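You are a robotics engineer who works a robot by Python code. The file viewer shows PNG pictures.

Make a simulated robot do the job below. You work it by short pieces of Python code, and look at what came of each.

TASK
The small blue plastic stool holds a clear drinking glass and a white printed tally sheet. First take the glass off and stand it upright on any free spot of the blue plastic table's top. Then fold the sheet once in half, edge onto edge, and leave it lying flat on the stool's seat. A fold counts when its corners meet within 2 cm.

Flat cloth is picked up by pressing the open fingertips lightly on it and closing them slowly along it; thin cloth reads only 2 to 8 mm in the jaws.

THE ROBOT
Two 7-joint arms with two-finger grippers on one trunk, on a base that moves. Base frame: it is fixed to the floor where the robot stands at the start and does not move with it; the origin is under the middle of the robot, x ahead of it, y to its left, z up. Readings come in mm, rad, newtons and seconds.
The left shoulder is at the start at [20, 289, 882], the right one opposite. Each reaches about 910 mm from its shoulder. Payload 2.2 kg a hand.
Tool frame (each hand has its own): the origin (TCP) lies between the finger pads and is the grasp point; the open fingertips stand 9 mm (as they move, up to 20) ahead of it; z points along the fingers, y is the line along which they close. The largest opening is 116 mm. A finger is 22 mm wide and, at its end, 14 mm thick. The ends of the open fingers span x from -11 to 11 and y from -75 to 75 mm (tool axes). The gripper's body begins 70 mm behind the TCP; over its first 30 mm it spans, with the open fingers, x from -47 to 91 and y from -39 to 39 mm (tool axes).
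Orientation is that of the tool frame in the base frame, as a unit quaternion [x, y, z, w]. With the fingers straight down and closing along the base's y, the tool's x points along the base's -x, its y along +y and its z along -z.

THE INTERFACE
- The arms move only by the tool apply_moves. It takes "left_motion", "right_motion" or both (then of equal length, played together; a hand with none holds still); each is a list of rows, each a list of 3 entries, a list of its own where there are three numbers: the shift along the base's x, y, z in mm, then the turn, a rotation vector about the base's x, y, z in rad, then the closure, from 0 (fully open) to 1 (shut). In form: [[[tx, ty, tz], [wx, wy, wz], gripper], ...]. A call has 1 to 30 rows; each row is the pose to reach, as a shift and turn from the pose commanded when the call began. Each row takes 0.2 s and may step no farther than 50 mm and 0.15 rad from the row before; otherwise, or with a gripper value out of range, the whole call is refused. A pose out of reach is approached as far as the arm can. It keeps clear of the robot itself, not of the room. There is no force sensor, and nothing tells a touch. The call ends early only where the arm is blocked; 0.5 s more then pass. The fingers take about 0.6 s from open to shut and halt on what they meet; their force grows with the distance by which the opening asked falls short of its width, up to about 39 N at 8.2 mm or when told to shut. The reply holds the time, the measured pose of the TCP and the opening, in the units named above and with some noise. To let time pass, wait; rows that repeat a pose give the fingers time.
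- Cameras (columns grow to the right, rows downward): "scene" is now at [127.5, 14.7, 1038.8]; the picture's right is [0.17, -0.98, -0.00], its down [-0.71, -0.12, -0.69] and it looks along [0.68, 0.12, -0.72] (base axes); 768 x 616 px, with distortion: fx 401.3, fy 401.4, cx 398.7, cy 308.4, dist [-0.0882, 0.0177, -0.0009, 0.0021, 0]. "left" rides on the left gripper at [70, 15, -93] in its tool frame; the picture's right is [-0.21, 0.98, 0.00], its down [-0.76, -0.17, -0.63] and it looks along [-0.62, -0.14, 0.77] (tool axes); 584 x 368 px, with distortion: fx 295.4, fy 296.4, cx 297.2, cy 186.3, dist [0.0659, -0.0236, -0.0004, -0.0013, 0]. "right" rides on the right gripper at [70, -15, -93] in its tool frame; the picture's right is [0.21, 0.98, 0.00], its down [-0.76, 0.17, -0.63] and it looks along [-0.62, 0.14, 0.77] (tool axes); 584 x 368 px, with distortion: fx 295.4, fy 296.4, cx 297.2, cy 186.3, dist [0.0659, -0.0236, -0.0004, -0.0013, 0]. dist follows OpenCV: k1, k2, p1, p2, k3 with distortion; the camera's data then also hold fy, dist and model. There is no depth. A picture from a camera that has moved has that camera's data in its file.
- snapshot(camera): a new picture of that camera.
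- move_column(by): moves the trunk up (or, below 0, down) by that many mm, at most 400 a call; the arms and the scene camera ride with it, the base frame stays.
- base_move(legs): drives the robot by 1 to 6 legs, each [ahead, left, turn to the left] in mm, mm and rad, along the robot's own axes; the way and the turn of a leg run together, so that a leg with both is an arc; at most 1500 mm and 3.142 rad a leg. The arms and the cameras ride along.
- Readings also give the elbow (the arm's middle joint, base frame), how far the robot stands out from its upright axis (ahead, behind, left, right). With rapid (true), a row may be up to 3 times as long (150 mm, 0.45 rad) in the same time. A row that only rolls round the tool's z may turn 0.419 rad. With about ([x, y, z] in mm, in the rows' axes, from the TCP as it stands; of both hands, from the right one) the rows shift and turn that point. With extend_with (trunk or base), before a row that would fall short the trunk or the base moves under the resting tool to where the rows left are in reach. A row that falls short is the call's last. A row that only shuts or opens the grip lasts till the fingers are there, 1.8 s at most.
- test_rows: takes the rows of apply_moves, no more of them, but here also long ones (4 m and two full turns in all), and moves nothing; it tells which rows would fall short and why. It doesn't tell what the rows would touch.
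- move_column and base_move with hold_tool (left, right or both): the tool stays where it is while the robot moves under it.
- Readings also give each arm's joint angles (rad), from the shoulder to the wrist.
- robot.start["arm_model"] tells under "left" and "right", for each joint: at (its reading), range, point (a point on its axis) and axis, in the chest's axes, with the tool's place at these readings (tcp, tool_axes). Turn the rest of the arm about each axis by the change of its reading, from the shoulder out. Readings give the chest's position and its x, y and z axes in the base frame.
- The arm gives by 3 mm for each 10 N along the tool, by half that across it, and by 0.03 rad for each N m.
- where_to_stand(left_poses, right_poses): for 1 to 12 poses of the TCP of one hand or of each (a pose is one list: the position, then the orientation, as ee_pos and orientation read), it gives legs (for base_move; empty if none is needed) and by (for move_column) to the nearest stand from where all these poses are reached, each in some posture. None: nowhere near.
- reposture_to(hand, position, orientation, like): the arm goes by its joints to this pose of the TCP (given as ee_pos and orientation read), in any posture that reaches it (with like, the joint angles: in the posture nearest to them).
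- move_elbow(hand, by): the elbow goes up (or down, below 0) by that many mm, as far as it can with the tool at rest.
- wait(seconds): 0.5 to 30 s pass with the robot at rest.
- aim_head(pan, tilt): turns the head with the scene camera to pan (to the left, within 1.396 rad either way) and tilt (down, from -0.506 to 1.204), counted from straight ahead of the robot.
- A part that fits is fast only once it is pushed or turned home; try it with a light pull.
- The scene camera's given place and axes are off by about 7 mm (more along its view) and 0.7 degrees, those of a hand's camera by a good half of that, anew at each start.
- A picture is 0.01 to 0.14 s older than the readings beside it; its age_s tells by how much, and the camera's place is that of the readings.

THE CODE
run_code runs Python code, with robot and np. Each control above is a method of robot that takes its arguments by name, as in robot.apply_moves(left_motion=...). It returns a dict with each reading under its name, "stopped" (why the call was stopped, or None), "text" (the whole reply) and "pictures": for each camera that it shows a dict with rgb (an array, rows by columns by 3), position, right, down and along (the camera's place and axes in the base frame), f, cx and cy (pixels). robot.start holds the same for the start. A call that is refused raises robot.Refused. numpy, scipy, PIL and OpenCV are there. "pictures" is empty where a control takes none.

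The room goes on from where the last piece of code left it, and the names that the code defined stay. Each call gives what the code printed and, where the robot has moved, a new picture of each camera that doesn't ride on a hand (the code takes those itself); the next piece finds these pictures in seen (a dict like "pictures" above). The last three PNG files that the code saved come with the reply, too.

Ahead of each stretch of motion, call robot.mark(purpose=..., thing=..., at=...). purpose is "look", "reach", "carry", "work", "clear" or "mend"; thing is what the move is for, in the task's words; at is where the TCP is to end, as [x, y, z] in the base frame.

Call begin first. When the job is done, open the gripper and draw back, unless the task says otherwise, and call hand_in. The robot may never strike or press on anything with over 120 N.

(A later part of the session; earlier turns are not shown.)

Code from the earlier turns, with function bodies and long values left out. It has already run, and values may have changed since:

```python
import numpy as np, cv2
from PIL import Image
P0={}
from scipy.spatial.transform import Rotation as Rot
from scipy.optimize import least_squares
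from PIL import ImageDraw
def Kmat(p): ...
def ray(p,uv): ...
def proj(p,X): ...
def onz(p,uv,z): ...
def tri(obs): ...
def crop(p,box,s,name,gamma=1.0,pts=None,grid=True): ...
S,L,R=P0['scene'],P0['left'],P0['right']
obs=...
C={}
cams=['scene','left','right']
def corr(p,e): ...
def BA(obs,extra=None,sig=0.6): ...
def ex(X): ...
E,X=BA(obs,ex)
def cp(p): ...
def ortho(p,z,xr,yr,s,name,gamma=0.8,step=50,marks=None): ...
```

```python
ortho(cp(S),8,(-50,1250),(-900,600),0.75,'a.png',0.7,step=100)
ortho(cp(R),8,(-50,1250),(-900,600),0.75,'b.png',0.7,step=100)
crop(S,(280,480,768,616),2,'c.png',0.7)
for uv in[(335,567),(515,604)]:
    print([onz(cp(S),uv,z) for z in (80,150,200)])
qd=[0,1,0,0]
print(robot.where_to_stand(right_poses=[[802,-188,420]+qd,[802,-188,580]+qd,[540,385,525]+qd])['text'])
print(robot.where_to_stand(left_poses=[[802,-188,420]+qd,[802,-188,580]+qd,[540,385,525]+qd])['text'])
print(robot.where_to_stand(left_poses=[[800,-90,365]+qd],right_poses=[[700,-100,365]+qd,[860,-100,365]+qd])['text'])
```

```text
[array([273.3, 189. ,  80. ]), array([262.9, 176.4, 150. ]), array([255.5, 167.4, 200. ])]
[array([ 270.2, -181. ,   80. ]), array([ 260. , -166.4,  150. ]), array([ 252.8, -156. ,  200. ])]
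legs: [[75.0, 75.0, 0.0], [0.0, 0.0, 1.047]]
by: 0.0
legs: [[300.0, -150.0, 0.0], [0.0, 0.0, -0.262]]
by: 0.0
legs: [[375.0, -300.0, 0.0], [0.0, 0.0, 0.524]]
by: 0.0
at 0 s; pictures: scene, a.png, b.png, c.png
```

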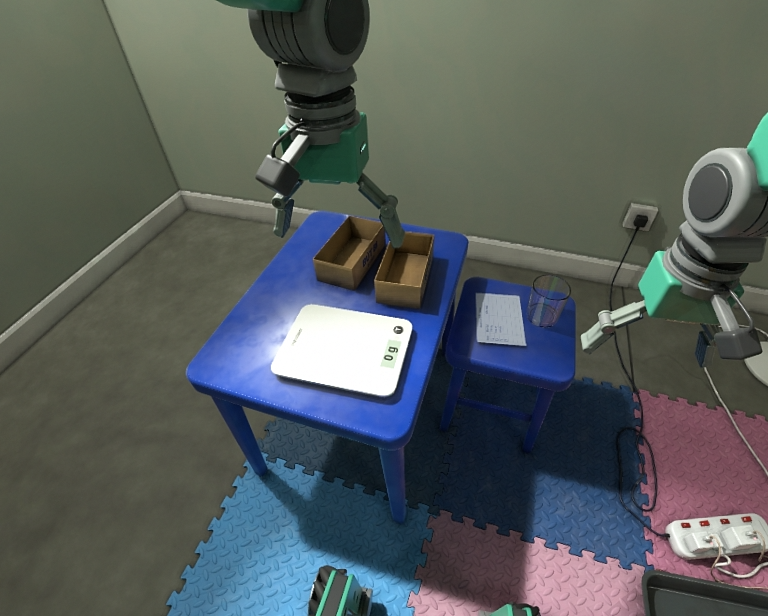

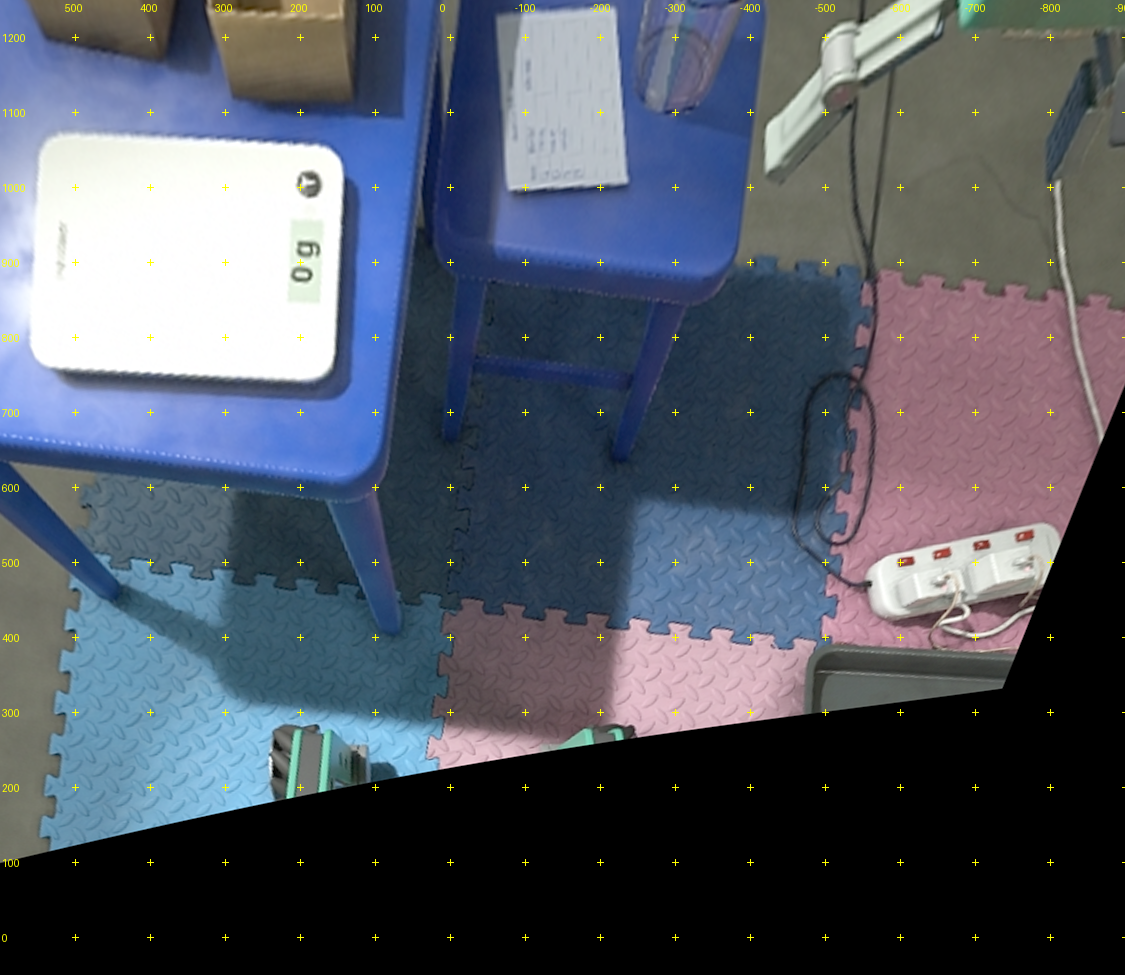

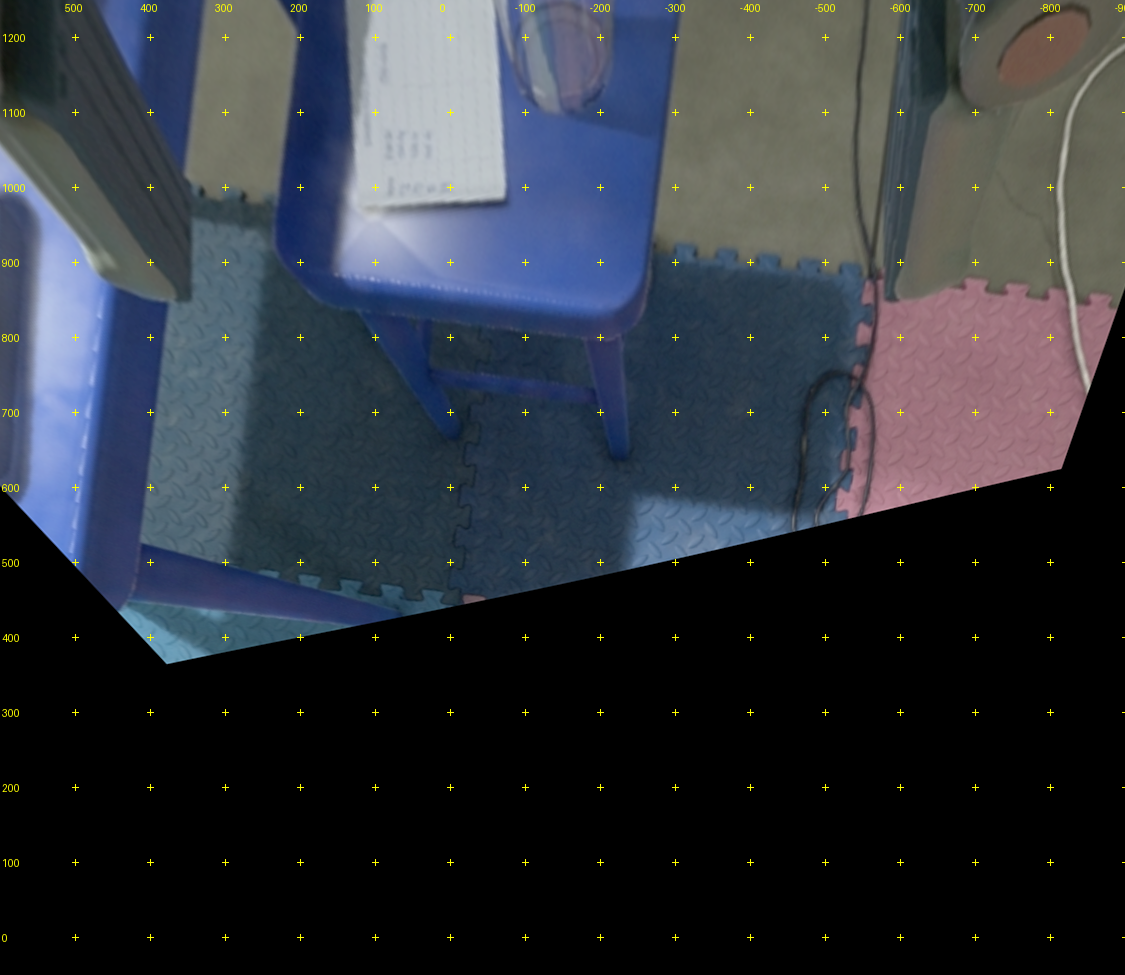

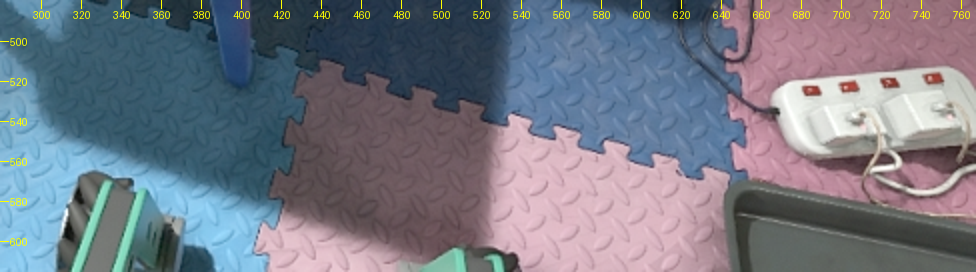

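```python
robot.mark(purpose='look',thing='floor between the table and the tray',at=[465,-215,659])
r=robot.aim_head(pan=0.1,tilt=1.2)
print(r['text'])
def snap(c):
    r=robot.snapshot(camera=c);p=r['pictures'][c];p['cam']=c;p['r']={k:v for k,v in r.items() if k not in('pictures','text')};return p
S1=snap('scene')
ortho(cp(S1),8,(-350,950),(-900,600),0.75,'a.png',0.7,step=100)
```

```text
time: 1.1
left_ee_pos: [493.0, 157.5, 765.1]
left_orientation: [-0.001, 1.0, 0.0, 0.0]
left_opening: 114.7
left_joint angles: [2.573, -0.065, 0.304, 1.759, -0.15, -0.824, 0.393]
left_elbow: [240.9, 256.4, 1171.2]
right_ee_pos: [464.9, -215.3, 658.9]
right_orientation: [0.0, 1.0, 0.0, -0.001]
right_opening: 114.5
right_joint angles: [2.443, -0.093, 0.136, 1.936, -0.037, -0.501, 0.195]
right_elbow: [277.2, -248.7, 1141.3]
trunk travel left (down, up): [-25.0, 465.0]
robot x, y, heading: [3.0, -1.4, -0.0]
stands out: [550.0, 275.0, 349.0, 351.0]
chest position: [2.8, 0.2, 891.4]
chest axes: [[1.0, 0.0, -0.0041], [0.0, 1.0, 0.0002], [0.0041, -0.0002, 1.0]]
head pan, tilt: [0.099, 0.998]
cut short: leg 1
at 1 s; pictures: scene, a.png
```

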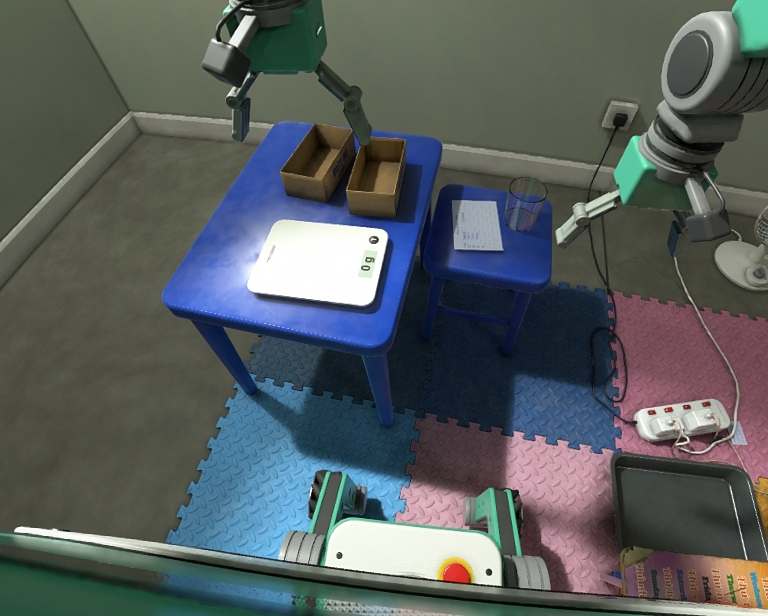

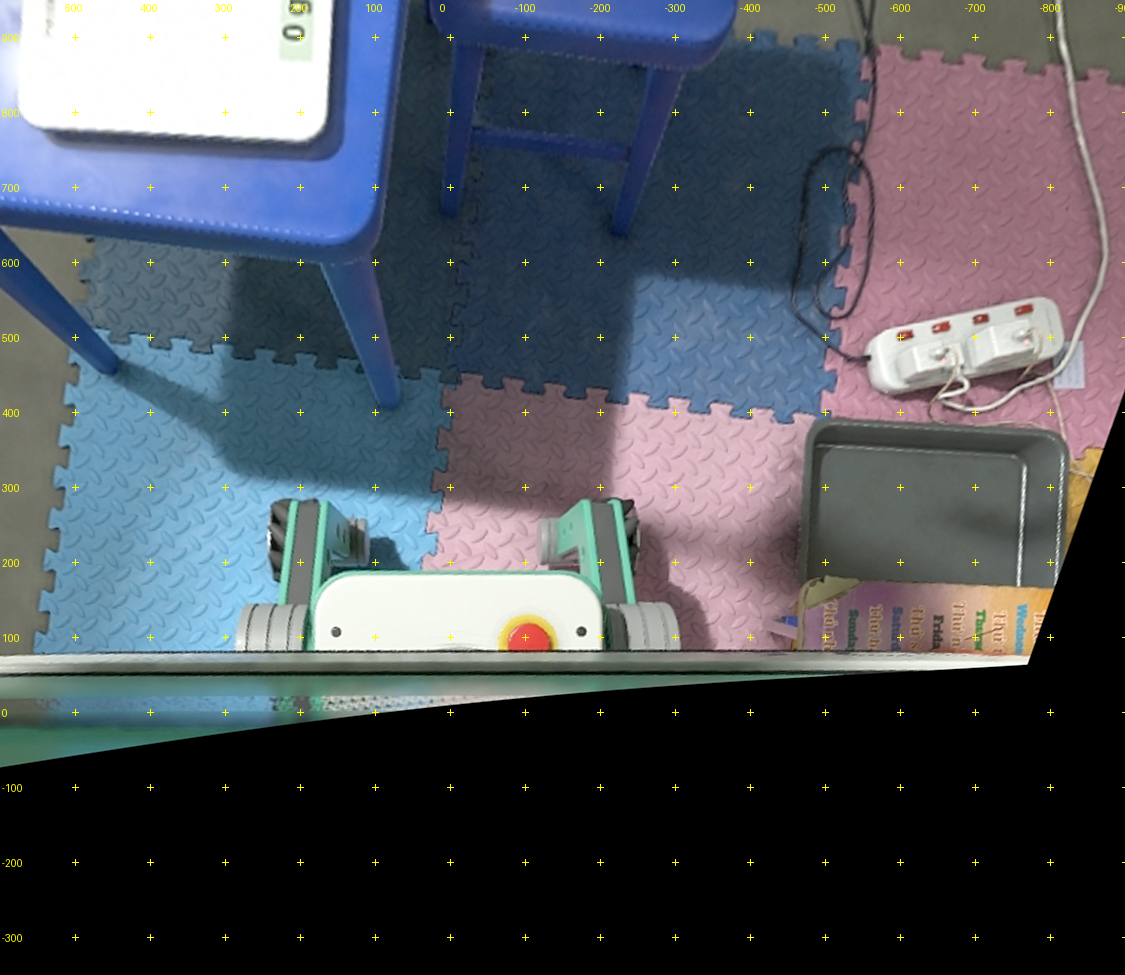

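```python
crop(S1,(560,430,768,616),6,'a.png',0.7)
crop(S1,(270,450,570,616),4,'b.png',0.7)
print(S1['position'])
```

```text
[ 116.3    7.2 1023.1]
at 1 s; pictures: a.png, b.png
```

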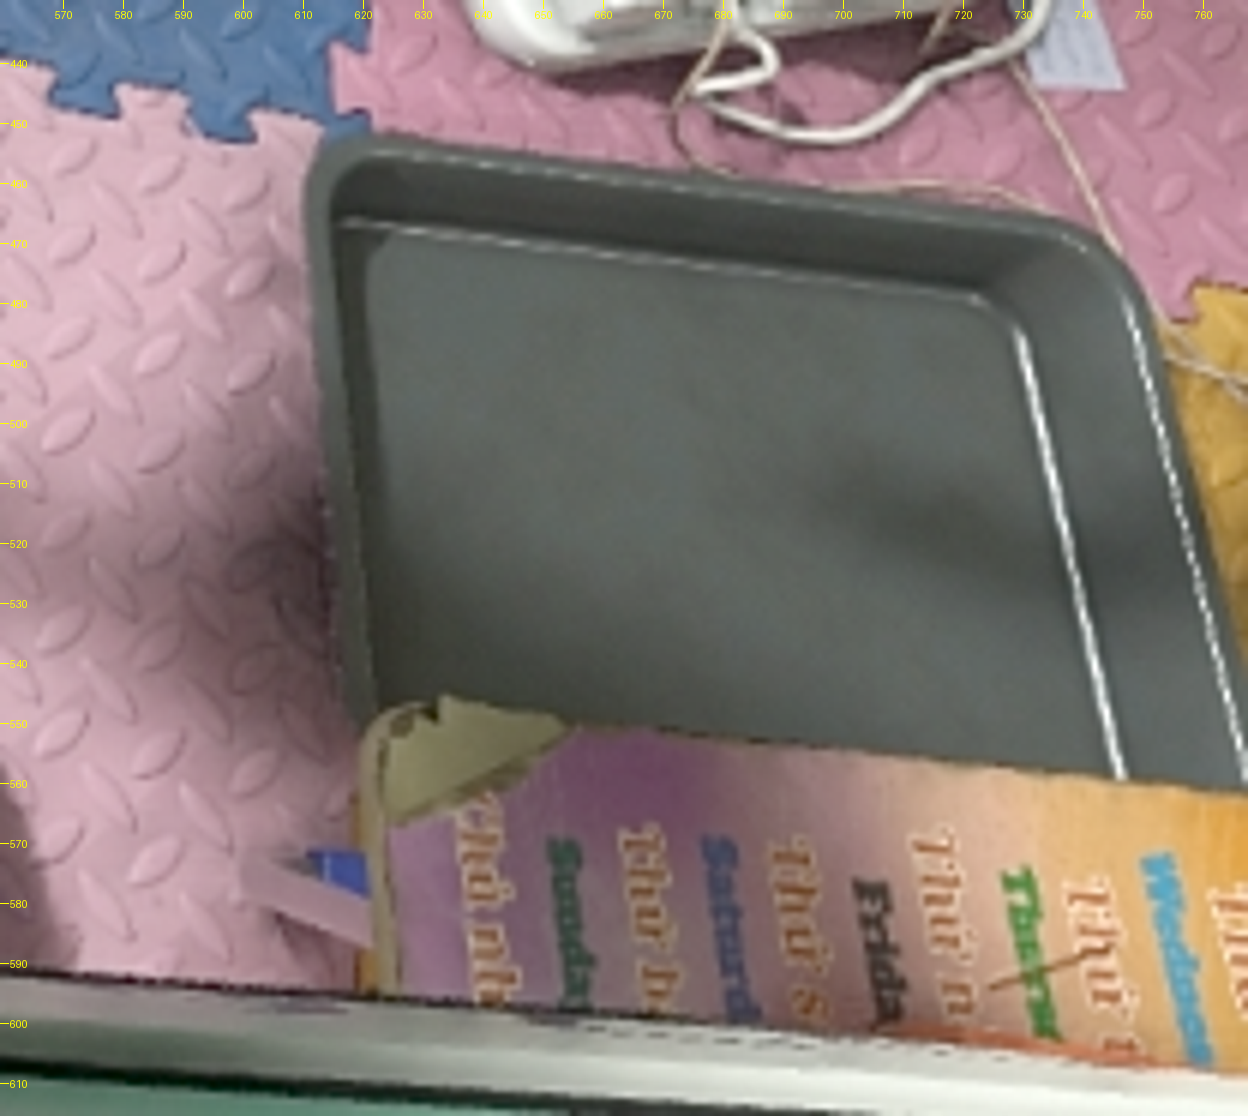

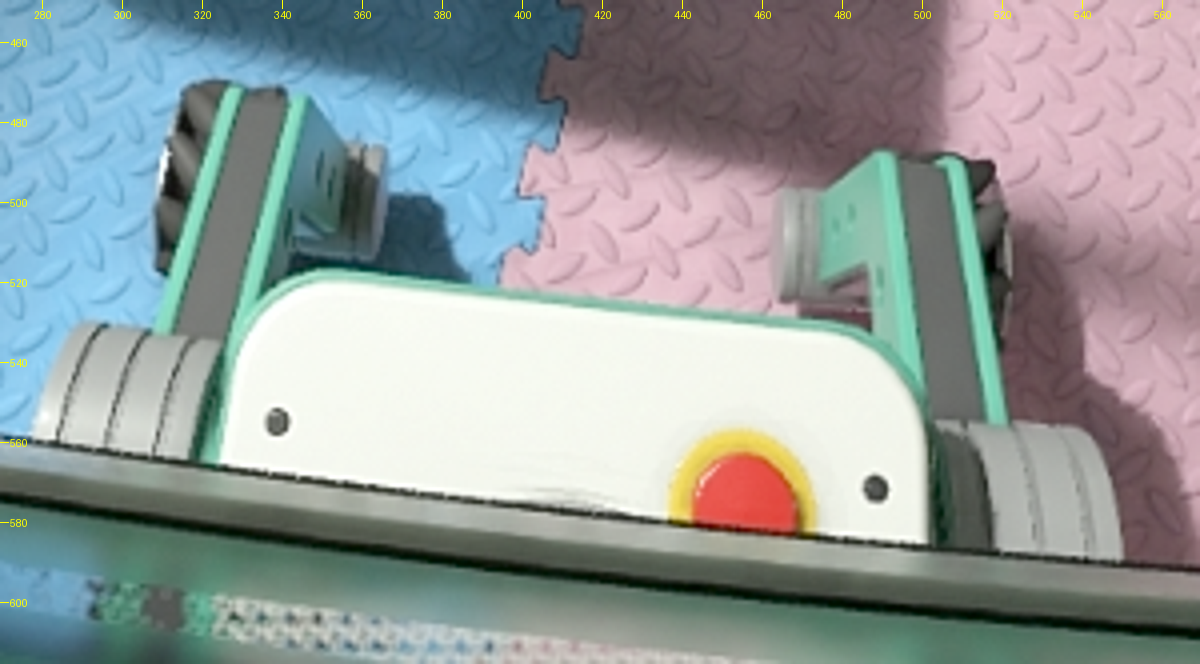

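```python
AM=robot.start['arm_model']
def fk(hand,q,full=False):
    m=AM[hand];Rm=np.eye(3);t=np.zeros(3);pts=[]
    for i in range(7):
        a=np.array(m['axis'][i]);p=np.array(m['point'][i])
        pts.append(Rm@p+t)
        Ri=Rot.from_rotvec(a/np.linalg.norm(a)*(q[i]-m['at'][i])).as_matrix()
        t=Rm@(p-Ri@p)+t;Rm=Rm@Ri
    T=np.array(m['tool_axes']).T
    out=(Rm@np.array(m['tcp'])+t,Rm@T)
    return out+(pts,) if full else out
def Rz(a): return Rot.from_rotvec([0,0,a]).as_matrix()
def Ry(a): return Rot.from_rotvec([0,a,0]).as_matrix()
def Rx(a): return Rot.from_rotvec([a,0,0]).as_matrix()
RD=np.diag([-1.,1,-1])
def tool(yaw,tilt,roll=0): # degrees; fingers lean 'tilt' from straight down toward heading 'yaw'; roll round own z
    return Rz(np.radians(yaw))@Ry(-np.radians(tilt))@RD@Rz(np.radians(roll))
def ik(hand,pos,Rt,base,q0=None,dz=-25):
    Rb=Rz(base[2]);o=np.array([base[0],base[1],891.4+dz])
    p=Rb.T@(np.array(pos,float)-o);Rr=Rb.T@Rt
    m=AM[hand];rg=np.array(m['range']);q0=np.array(m['at'] if q0 is None else q0)
    def f(q):
        P,M=fk(hand,q);return np.r_[P-p,200*Rot.from_matrix(M@Rr.T).as_rotvec(),0.5*(q-q0)]
    s=least_squares(f,np.clip(q0,rg[:,0]+.03,rg[:,1]-.03),bounds=(rg[:,0]+.02,rg[:,1]-.02))
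    return s.x,np.linalg.norm(s.fun[:6]),Rb@fk(hand,s.x,True)[2][3]+o
for base in[(205,30,0),(205,42,-0.09),(200,55,-0.17)]:
    print(base)
    for h,pos,o in[('left',(802,-188,417),(-40,40,0)),('left',(802,-188,560),(-40,40,0)),('left',(640,380,520),(5,40,0)),('left',(780,-70,366),(-40,25,0)),('left',(850,-60,366),(-40,35,0)),('right',(802,-188,420),(0,0,0)),('right',(540,385,522),(60,30,0)),('right',(620,-97,357),(0,65,90)),('right',(620,-97,357),(0,65,-90)),('right',(735,-92,425),(0,-30,-90)),('right',(772,-92,375),(0,-10,-90)),('right',(860,-92,375),(0,5,-90))]:
        q,e,el=ik(h,pos,tool(*o),base);print('  ',h,pos,o,'err %.1f'%e,q.round(2).tolist(),el)
```

```text
(205, 30, 0)
   left (802, -188, 417) (-40, 40, 0) err 5.5 [1.03, -0.38, 1.57, 0.55, -2.35, -0.6, 0.52] [502.2 154.2 691.4]
   left (802, -188, 560) (-40, 40, 0) err 0.0 [1.66, -0.38, 0.87, 0.94, -1.63, -0.49, 0.91] [550.7 161.  868.6]
   left (640, 380, 520) (5, 40, 0) err 0.0 [2.09, 0.05, -0.14, 2.31, -0.11, 0.92, 0.11] [ 551.3  341.6 1012.5]
   left (780, -70, 366) (-40, 25, 0) err 0.0 [1.43, -0.38, 0.45, 0.83, -1.05, -0.34, 0.48] [547.  170.6 783.2]
   left (850, -60, 366) (-40, 35, 0) err 0.0 [1.26, -0.38, 0.35, 0.47, -0.53, -0.27, -0.09] [531.3 173.2 729.9]
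   right (802, -188, 420) (0, 0, 0) err 0.0 [1.72, -0.09, 0.06, 1.11, -0.08, -0.62, 0.17] [ 584.  -222.1  883. ]
   right (540, 385, 522) (60, 30, 0) err 38.3 [1.01, -0.38, 1.57, 1.3, 0.69, 1.08, -2.47] [498.8 -93.9 685.6]
   right (620, -97, 357) (0, 65, 90) err 0.0 [1.25, 0.02, 0.48, 1.78, 0.04, 1.66, 1.1] [ 558.5 -251.6  716.7]
   right (620, -97, 357) (0, 65, -90) err 0.0 [1.37, -0.38, 0.12, 1.78, 0.4, 1.56, -1.6] [ 545.5 -119.5  761.7]
   right (735, -92, 425) (0, -30, -90) err 0.0 [1.46, -0.17, 0.3, 0.6, -0.21, -1.4, -1.26] [ 573.6 -188.5  789.9]
   right (772, -92, 375) (0, -10, -90) err 0.0 [1.5, -0.16, 0.29, 0.79, -0.34, -0.92, -1.17] [ 576.9 -193.3  803.5]
   right (860, -92, 375) (0, 5, -90) err 0.0 [1.34, -0.21, 0.17, 0.39, -0.29, -0.89, -1.23] [ 559.9 -176.3  747. ]
(205, 42, -0.09)
   left (802, -188, 417) (-40, 40, 0) err 0.0 [1.28, -0.38, 0.87, 0.63, -1.87, -0.43, 0.91] [541.8 143.2 745.4]
   left (802, -188, 560) (-40, 40, 0) err 0.0 [1.77, -0.38, 0.68, 1.03, -1.56, -0.39, 1.1] [560.5 145.4 901.2]
   left (640, 380, 520) (5, 40, 0) err 0.0 [2.08, 0.09, -0.18, 2.39, -0.09, 1.01, 0.13] [ 580.4  337.2 1006.9]
   left (780, -70, 366) (-40, 25, 0) err 0.0 [1.5, -0.38, 0.31, 0.94, -0.98, -0.24, 0.61] [564.7 154.6 806.5]
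   left (850, -60, 366) (-40, 35, 0) err 0.0 [1.38, -0.35, 0.21, 0.69, -0.46, -0.13, 0.05] [562.4 168.2 764.8]
   right (802, -188, 420) (0, 0, 0) err 0.0 [1.66, -0.16, 0.08, 0.95, -0.09, -0.72, 0.14] [ 559.8 -220.2  860.4]
   right (540, 385, 522) (60, 30, 0) err 48.6 [0.96, -0.38, 1.57, 1.35, 0.67, 1.06, -2.53] [ 477.4 -107.   671.7]
   right (620, -97, 357) (0, 65, 90) err 0.0 [1.25, 0.01, 0.49, 1.74, -0.02, 1.59, 1.05] [ 533.2 -265.1  719.3]
   right (620, -97, 357) (0, 65, -90) err 0.0 [1.38, -0.38, 0.13, 1.74, 0.32, 1.53, -1.66] [ 531.4 -137.1  764.7]
   right (735, -92, 425) (0, -30, -90) err 3.8 [1.27, -0.29, 0.17, 0.18, -0.14, -1.61, -1.33] [ 527.5 -166.9  727.5]
   right (772, -92, 375) (0, -10, -90) err 0.0 [1.4, -0.25, 0.24, 0.56, -0.29, -1.05, -1.25] [ 543.8 -179.2  770.5]
   right (860, -92, 375) (0, 5, -90) err 12.4 [1.24, -0.29, 0.17, 0.18, -0.32, -0.96, -1.29] [ 522.9 -168.4  715.6]
(200, 55, -0.17)
   left (802, -188, 417) (-40, 40, 0) err 0.0 [1.38, -0.38, 0.62, 0.7, -1.76, -0.35, 1.13] [555.2 132.4 770.7]
   left (802, -188, 560) (-40, 40, 0) err 0.0 [1.83, -0.38, 0.56, 1.08, -1.51, -0.33, 1.2] [561.8 132.7 918.1]
   left (640, 380, 520) (5, 40, 0) err 0.0 [2.06, 0.12, -0.21, 2.43, -0.07, 1.07, 0.16] [ 600.8  330.1 1000.9]
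   left (780, -70, 366) (-40, 25, 0) err 0.0 [1.54, -0.38, 0.21, 1.0, -0.87, -0.17, 0.64] [570.8 140.8 818.5]
   left (850, -60, 366) (-40, 35, 0) err 0.0 [1.43, -0.32, 0.15, 0.79, -0.42, -0.06, 0.13] [576.1 161.7 779.8]
   right (802, -188, 420) (0, 0, 0) err 0.0 [1.57, -0.21, 0.08, 0.73, -0.11, -0.85, 0.11] [ 531.1 -215.1  827. ]
   right (540, 385, 522) (60, 30, 0) err 55.5 [0.92, -0.38, 1.57, 1.37, 0.66, 1.04, -2.6] [ 452.5 -114.1  661.6]
   right (620, -97, 357) (0, 65, 90) err 0.0 [1.26, -0.0, 0.5, 1.7, -0.07, 1.51, 1.01] [ 504.6 -273.6  723. ]
   right (620, -97, 357) (0, 65, -90) err 0.0 [1.39, -0.38, 0.14, 1.7, 0.25, 1.47, -1.71] [ 512.  -149.6  768.3]
   right (735, -92, 425) (0, -30, -90) err 19.5 [1.28, -0.33, 0.26, 0.18, -0.26, -1.57, -1.35] [ 503.4 -162.1  732. ]
   right (772, -92, 375) (0, -10, -90) err 6.6 [1.23, -0.34, 0.12, 0.18, -0.22, -1.22, -1.35] [ 495.8 -160.2  714.4]
   right (860, -92, 375) (0, 5, -90) err 29.1 [1.23, -0.32, 0.28, 0.18, -0.45, -0.91, -1.31] [ 497.7 -163.5  717.1]
at 1 s; pictures: none, as the robot has not moved
```

```python
crop(S1,(330,320,450,440),8,'a.png',0.7)
s1=cp(S1)
for n,uv,zs in[('legfoot',(387,427),[8]),('Lmotor',(366,497),[76,110]),('Rmotor',(463,510),[76,110]),('Lwheel',(308,505),[76]),('Rwheel',(522.5,520),[76]),('Lfront',(328,470),[76,130]),('Rfront',(502,487.5),[76,130]),('bodyfront',(410,522),[100,200,300]),('Linner',(346,474),[76,130]),('leg2',(251,396),[8])]:
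    print(n,[onz(s1,uv,z) for z in zs])
for z in[8,100,200,300,380,420]:
    pass
print([onz(s1,uv,425) for uv in[(362,354),(388,352),(375,355)]])
```

```text
legfoot [array([405.3,  79.5,   8. ])]
Lmotor [array([227.2, 102.6,  76. ]), array([223.3,  99.3, 110. ])]
Rmotor [array([ 221.8, -107.8,   76. ]), array([ 218.1, -103.5,  110. ])]
Lwheel [array([196.6, 225.8,  76. ])]
Rwheel [array([ 212.5, -234.5,   76. ])]
Lfront [array([274.4, 195.7,  76. ]), array([265.5, 185.1, 130. ])]
Rfront [array([ 275.4, -192.1,   76. ]), array([ 266.4, -180.5,  130. ])]
bodyfront [array([185.6,   3.3, 100. ]), array([178.4,   4. , 200. ]), array([171.2,   4.6, 300. ])]
Linner [array([270.3, 153.9,  76. ]), array([261.7, 145.6, 130. ])]
leg2 [array([448.3, 451.2,   8. ])]
[array([402.8, 105.3, 425. ]), array([410.6,  63.3, 425. ]), array([403.1,  83.9, 425. ])]
at 1 s; pictures: a.png
```

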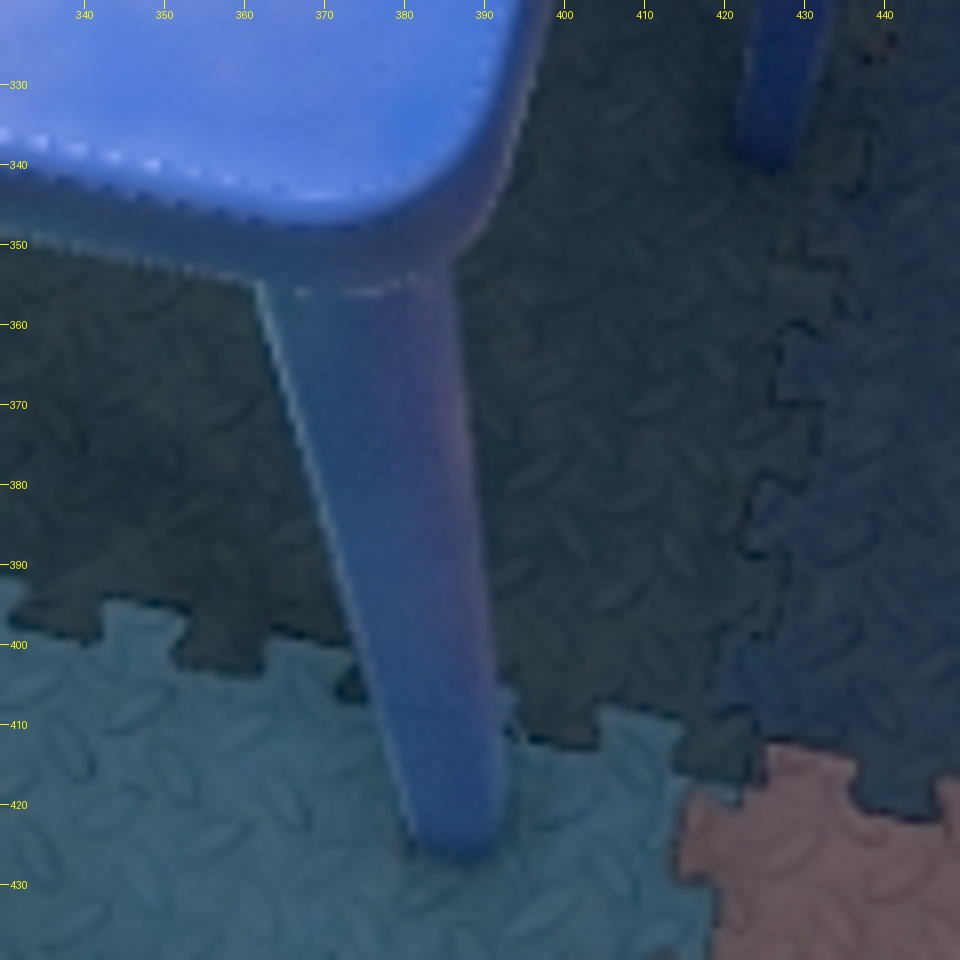

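```python
robot.mark(purpose='reach',thing='clear drinking glass',at=[802,-188,417])
r=robot.base_move(legs=[[190,63,-0.1]])
print(r['text'])
S2,L2,R2=snap('scene'),snap('left'),snap('right')
Image.fromarray(L2['rgb']).resize((1168,736),Image.BICUBIC).save('a.png');Image.fromarray(R2['rgb']).resize((1168,736),Image.BICUBIC).save('b.png')
```

```text
time: 3.1
left_ee_pos: [697.6, 160.0, 766.0]
left_orientation: [0.05, 0.999, 0.0, -0.001]
left_opening: 114.7
left_joint angles: [2.574, -0.063, 0.304, 1.761, -0.15, -0.824, 0.393]
left_elbow: [456.2, 284.5, 1174.5]
right_ee_pos: [632.9, -208.4, 660.2]
right_orientation: [0.051, 0.999, -0.001, -0.002]
right_opening: 114.5
right_joint angles: [2.443, -0.093, 0.136, 1.936, -0.037, -0.503, 0.195]
right_elbow: [443.7, -223.5, 1136.9]
trunk travel left (down, up): [-25.0, 465.0]
robot x, y, heading: [196.0, 52.5, -0.097]
stands out: [550.0, 309.0, 349.0, 351.0]
chest position: [195.1, 54.0, 890.2]
chest axes: [[0.9948, -0.1019, -0.004], [0.1019, 0.9948, 0.0002], [0.0039, -0.0006, 1.0]]
head pan, tilt: [0.099, 0.998]
at 3 s; pictures: scene, a.png, b.png
```

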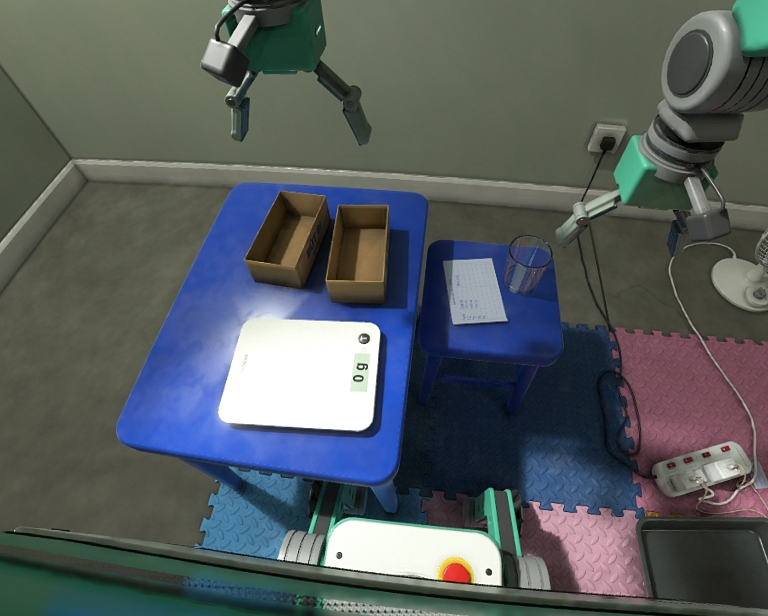

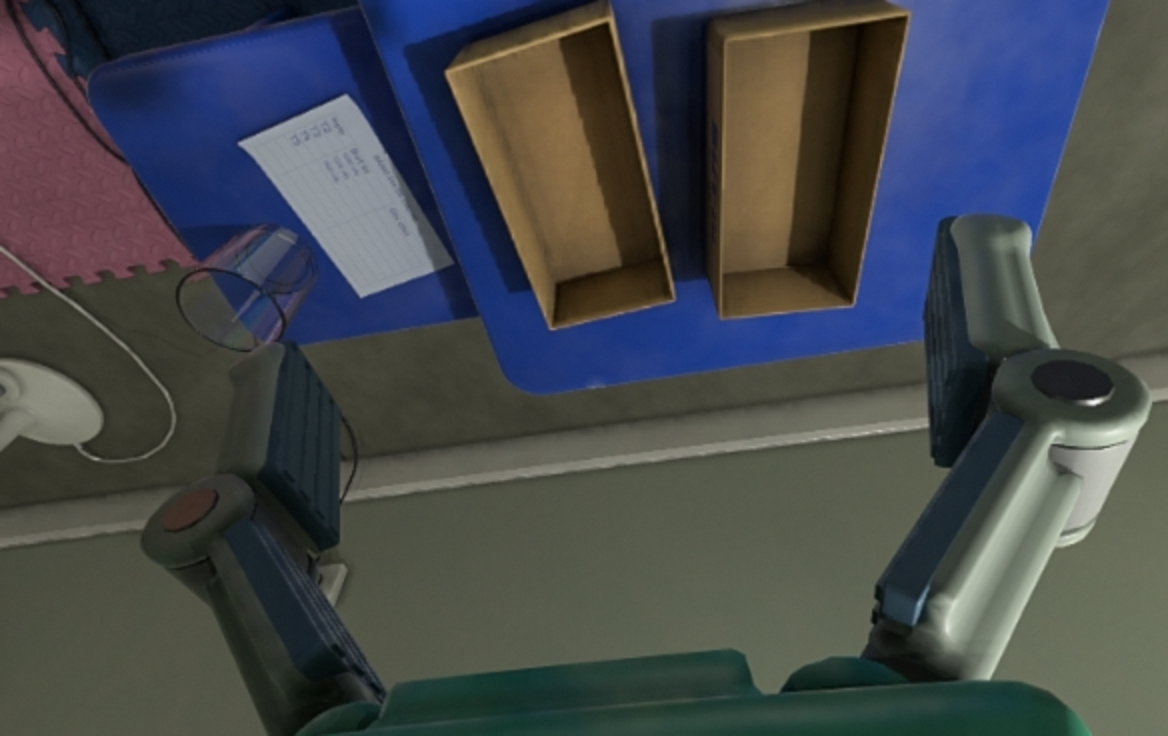

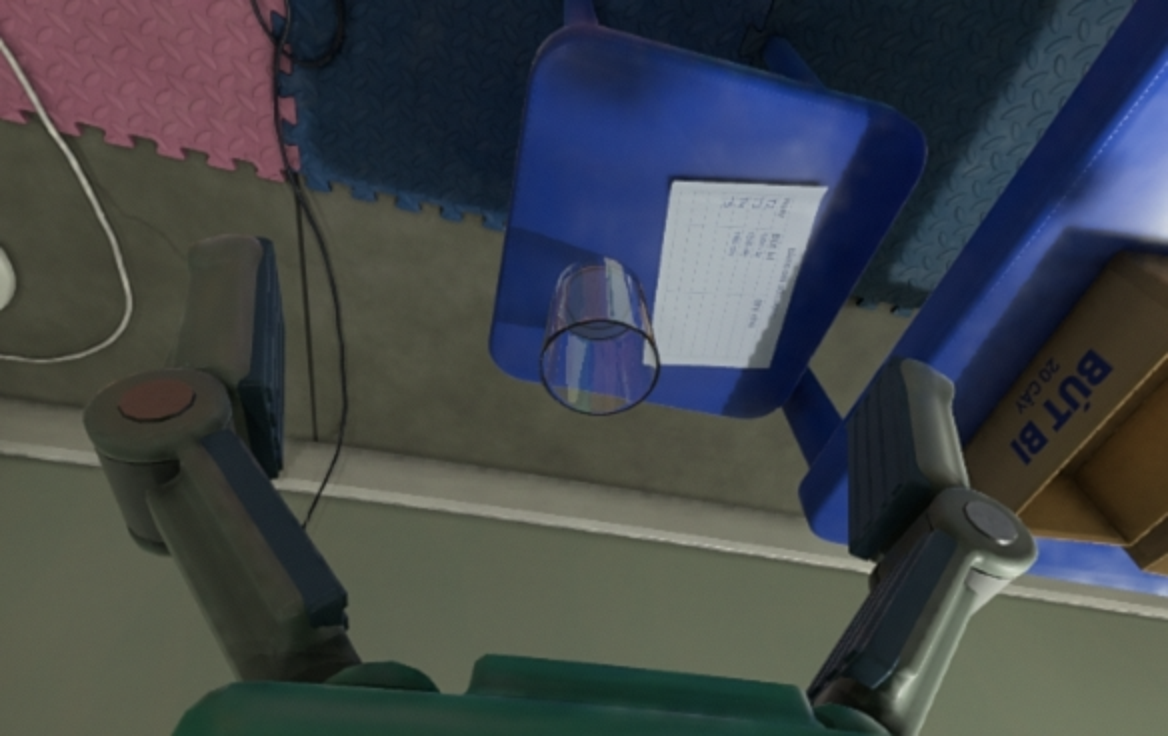

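```python
crop(S2,(430,225,570,345),8,'a.png',0.8)
crop(L2,(80,35,240,185),7,'b.png',0.7)
crop(R2,(260,75,425,215),7,'c.png',0.7)
for p in(S2,L2,R2): print({k:proj(cp(p),X[k])[0].round(1).tolist() for k in['NL','NR','FL','FR','rim','tare','b1nl','b1nr','b1fr','b2nl','b2nr','b2fl']})
```

```text
{'NL': [452.7, 323.0], 'NR': [507.3, 319.7], 'FL': [442.3, 259.7], 'FR': [491.0, 257.1], 'rim': [530.4, 250.9], 'tare': [363.6, 337.2], 'b1nl': [325.4, 278.8], 'b1nr': [382.5, 280.5], 'b1fr': [387.5, 204.5], 'b2nl': [244.3, 257.6], 'b2nr': [294.8, 266.1], 'b2fl': [279.8, 189.9]}
{'NL': [173.5, 48.8], 'NR': [118.8, 73.0], 'FL': [226.5, 132.3], 'FR': [180.0, 149.3], 'rim': [114.0, 156.4], 'tare': [219.7, -69.5], 'b1nl': [305.3, 11.9], 'b1nr': [222.0, 37.1], 'b1fr': [275.1, 164.9], 'b2nl': [454.0, 9.3], 'b2nr': [361.4, 20.8], 'b2fl': [426.1, 152.4]}
{'NL': [410.4, 94.8], 'NR': [333.5, 91.6], 'FL': [383.0, 184.3], 'FR': [322.3, 182.3], 'rim': [298.1, 185.2], 'tare': [659.8, 60.1], 'b1nl': [683.8, 168.8], 'b1nr': [601.8, 156.5], 'b1fr': [498.1, 266.7], 'b2nl': [755.2, 213.4], 'b2nr': [707.7, 193.8], 'b2fl': [621.1, 296.3]}
at 3 s; pictures: a.png, b.png, c.png
```

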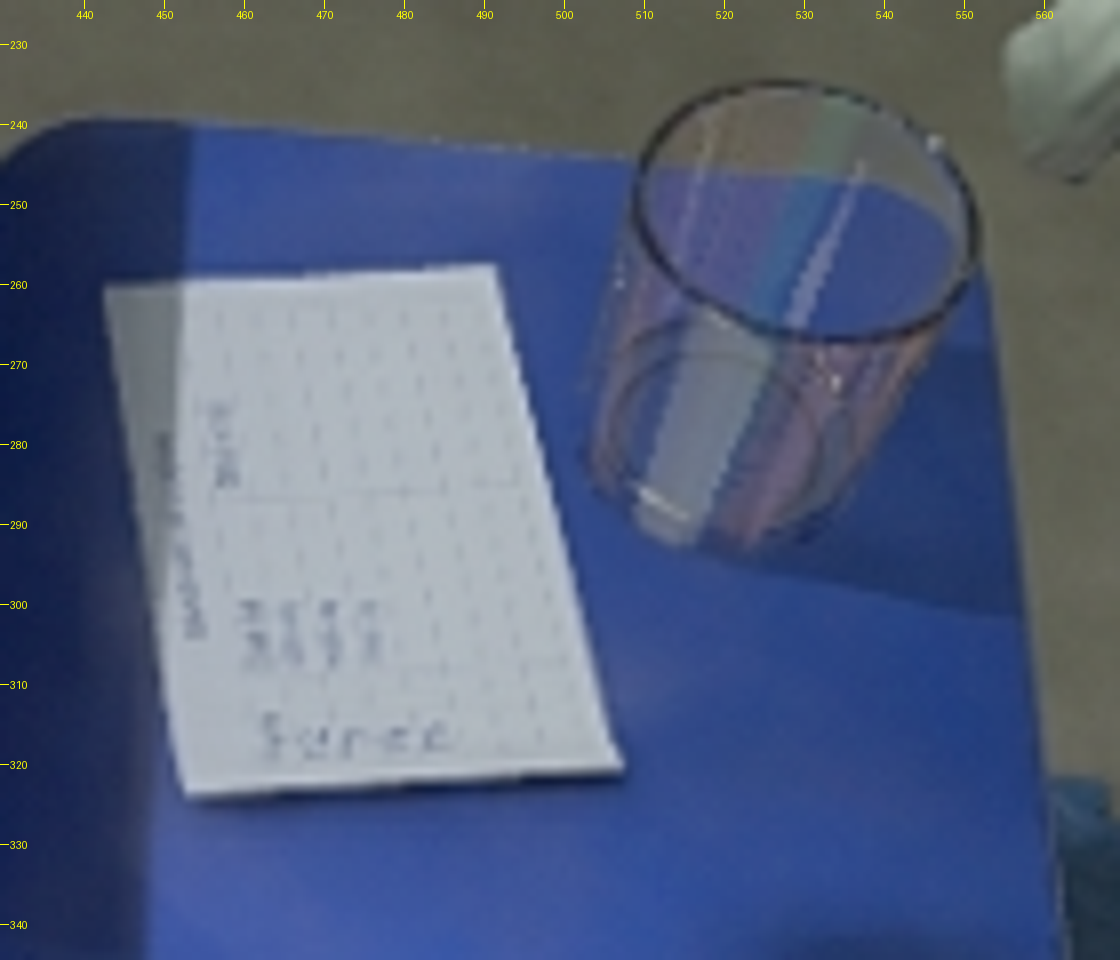

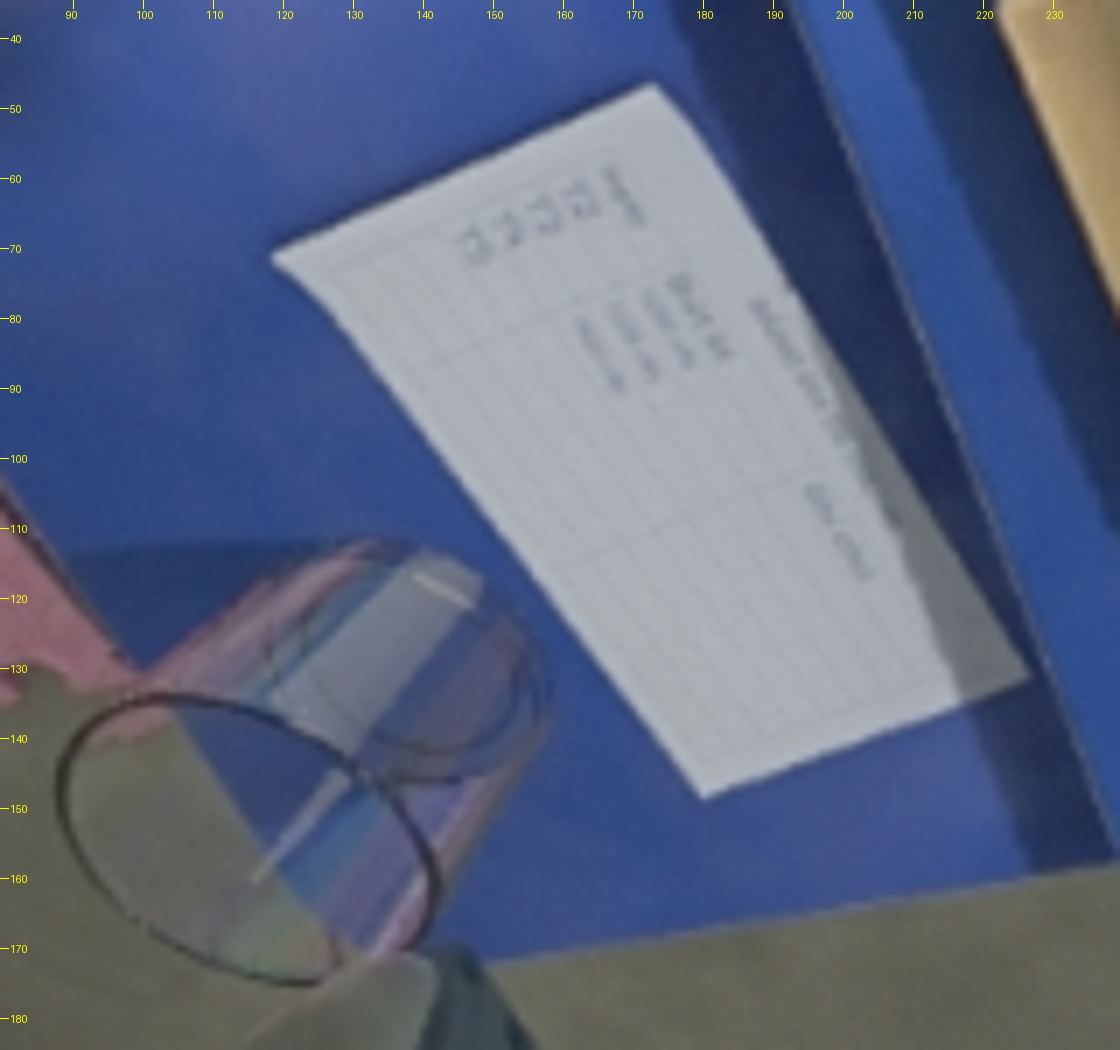

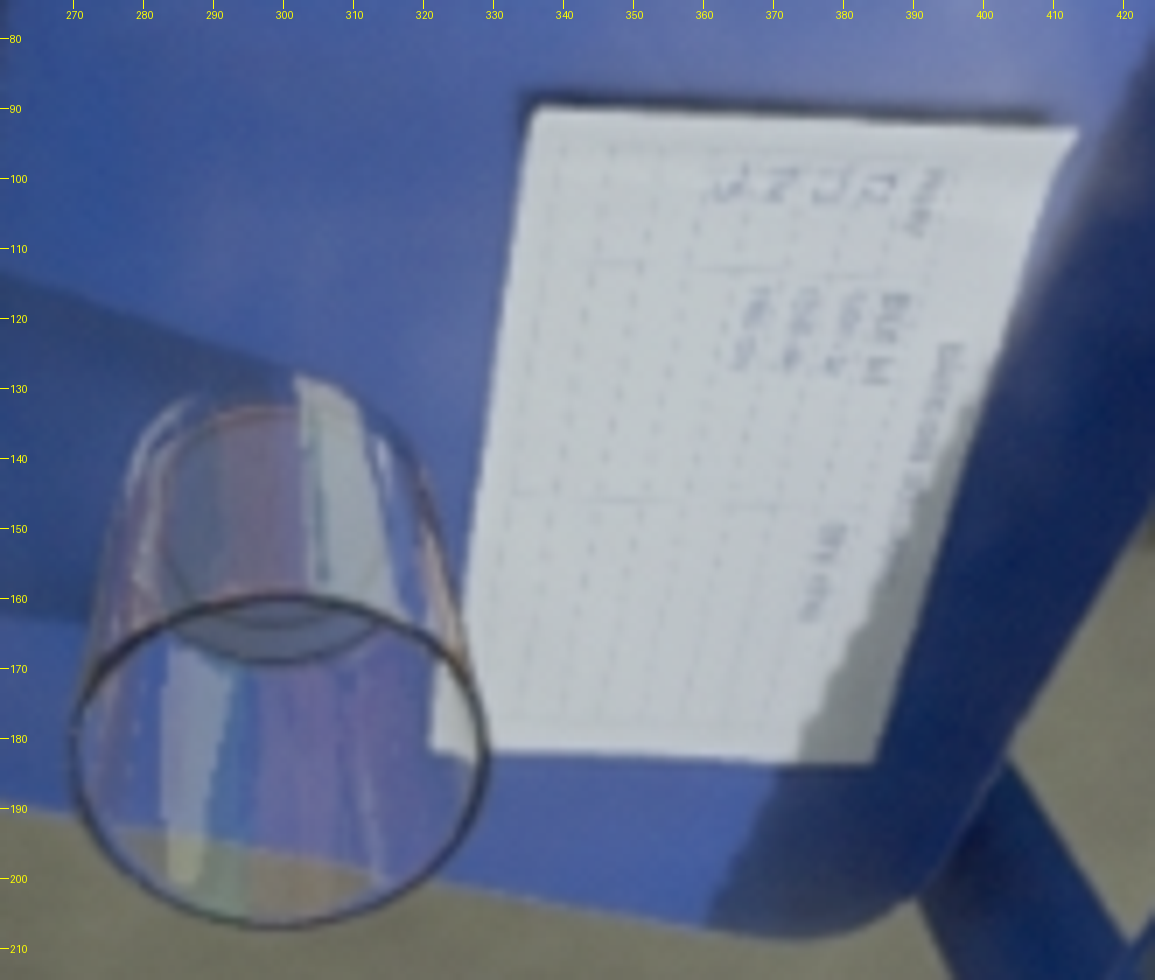

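```python
obs['NL']+=[(S2,(452.7,324)),(L2,(173,46.2)),(R2,(413.5,92.8))]
obs['NR']+=[(S2,(507.7,320.8)),(L2,(118,71.2)),(R2,(335.7,89.7))]
obs['FL']+=[(S2,(442.3,260.3)),(L2,(226.7,131.2)),(R2,(384.3,183.7))]
obs['FR']+=[(S2,(491.4,257.4)),(L2,(179.8,148.9)),(R2,(320.7,182))]
obs['rim']+=[(S2,(530.2,250.8)),(L2,(114.8,154.4)),(R2,(299.4,183.3))]
obs['b1nr']+=[(L2,(222.5,35.5))];obs['b1fr']+=[(L2,(275.7,164))];obs['b2nl']+=[(L2,(454.5,6.5))];obs['b2nr']+=[(L2,(361.5,19))];obs['b2fl']+=[(L2,(426.5,151.5))]
def BA2(obs,extra=None,sig=0.5,pp=(1.0,0.002),show=True):
    keys=list(obs);X0=np.array([tri(obs[k])[0] for k in keys])
    pics={id(p):p for k in keys for p,_ in obs[k]};ids=list(pics)
    sg={'scene':np.array([4,4,7,.007,.007,.007]),'left':np.array([2.5,2.5,4,.005,.005,.005]),'right':np.array([2.5,2.5,4,.005,.005,.005])}
    sp=np.array([pp[0]]*3+[pp[1]]*3);n=18+6*len(ids)
    by={i:([j for j,k in enumerate(keys) for p,_ in obs[k] if id(p)==i],np.array([uv for k in keys for p,uv in obs[k] if id(p)==i],float)) for i in ids}
    def un(x):
        E={c:x[6*i:6*i+6]*sg[c] for i,c in enumerate(cams)}
        Q={i:corr(pics[i],E[pics[i]['cam']]+x[18+6*j:24+6*j]*sp*pics[i].get('loose',1)) for j,i in enumerate(ids)}
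        return E,Q,x[n:].reshape(-1,3)
    def f(x):
        E,Q,XX=un(x);r=[x[:n]]
        for i in ids: r.append(((proj(Q[i],XX[by[i][0]])-by[i][1])/sig).ravel())
        if extra: r.append(np.array(extra(dict(zip(keys,XX)))))
        return np.concatenate(r)
    s=least_squares(f,np.r_[np.zeros(n),X0.ravel()],loss='soft_l1',f_scale=2)
    E,Q,XX=un(s.x);X=dict(zip(keys,XX))
    cov=np.linalg.inv(s.jac.T@s.jac);sd=dict(zip(keys,np.sqrt(np.diag(cov))[n:].reshape(-1,3)))
    if show:
        for c in cams: print(c,E[c][:3],np.degrees(E[c][3:]).round(2).tolist())
        for k in keys: print(k,X[k],'sd',sd[k],[round(float(np.linalg.norm(proj(Q[id(p)],X[k])[0]-uv)),1) for p,uv in obs[k]])
    return E,X,Q
for p in(S,L,R): p['loose']=2
E,X,Q=BA2(obs,ex)
```

```text
scene [-2.3  1.1 10.3] [0.18, -0.49, 0.21]
left [-0.5  1.5  0.4] [-0.28, -0.02, -0.36]
right [ 0.4 -0.5 -2.6] [0.23, 0.03, 0.02]
NL [695.5 -43.6 364.9] sd [3.  2.4 4.3] [0.1, 0.3, 1.0, 0.1, 0.3, 0.1]
NR [ 701.8 -148.   365.5] sd [3.1 2.5 4.4] [0.1, 0.1, 0.2, 0.4, 0.2, 0.3]
FL [853.1 -33.8 360.5] sd [3.8 2.6 4.6] [0.2, 0.2, 0.1, 0.1, 0.1, 0.3]
FR [ 860.9 -138.7  360.3] sd [3.9 2.7 4.6] [0.3, 0.1, 1.3, 0.2, 0.2, 1.4]
rim [ 797.9 -185.8  451.5] sd [3.4 2.6 3.9] [0.4, 0.1, 0.7, 0.3, 0.5]
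tare [604.7 110.  478.6] sd [2.7 2.4 3.6] [0.1, 0.1, 0.0]
zero [540.3 115.5 477.7] sd [2.6 2.4 3.5] [0.0, 0.1, 0.1]
b1nl [685.9 170.  519. ] sd [2.9 2.6 3.5] [0.3, 0.1, 0.3]
b1nr [681.5  81.1 519.3] sd [2.7 2.3 3.5] [0.1, 0.2, 0.1]
b1fr [850.   76.  519.2] sd [3.6 2.5 3.6] [0.1, 0.2, 0.1]
b1nl0 [685.7 170.4 460.5] sd [4.  2.7 5.1] [0.2, 0.1]
b1nr0 [680.   80.5 463.4] sd [3.5 2.5 4.6] [0.3, 0.2]
b2nl [729.6 308.6 519.6] sd [3.1 3.3 3.6] [0.3, 0.2, 0.2]
b2nr [710.7 221.3 520.3] sd [3.  2.8 3.6] [0.6, 0.1, 0.2, 0.2]
b2fl [893.3 277.  519.3] sd [4.2 3.4 3.7] [0.3, 0.3, 0.1]
b2nl0 [729.3 308.8 460.6] sd [4.6 3.7 5.2] [0.3, 0.2]
b2nr0 [710.  222.5 463.4] sd [3.9 3.  4.6] [0.2, 0.1]
at 3 s; pictures: none, as the robot has not moved
```

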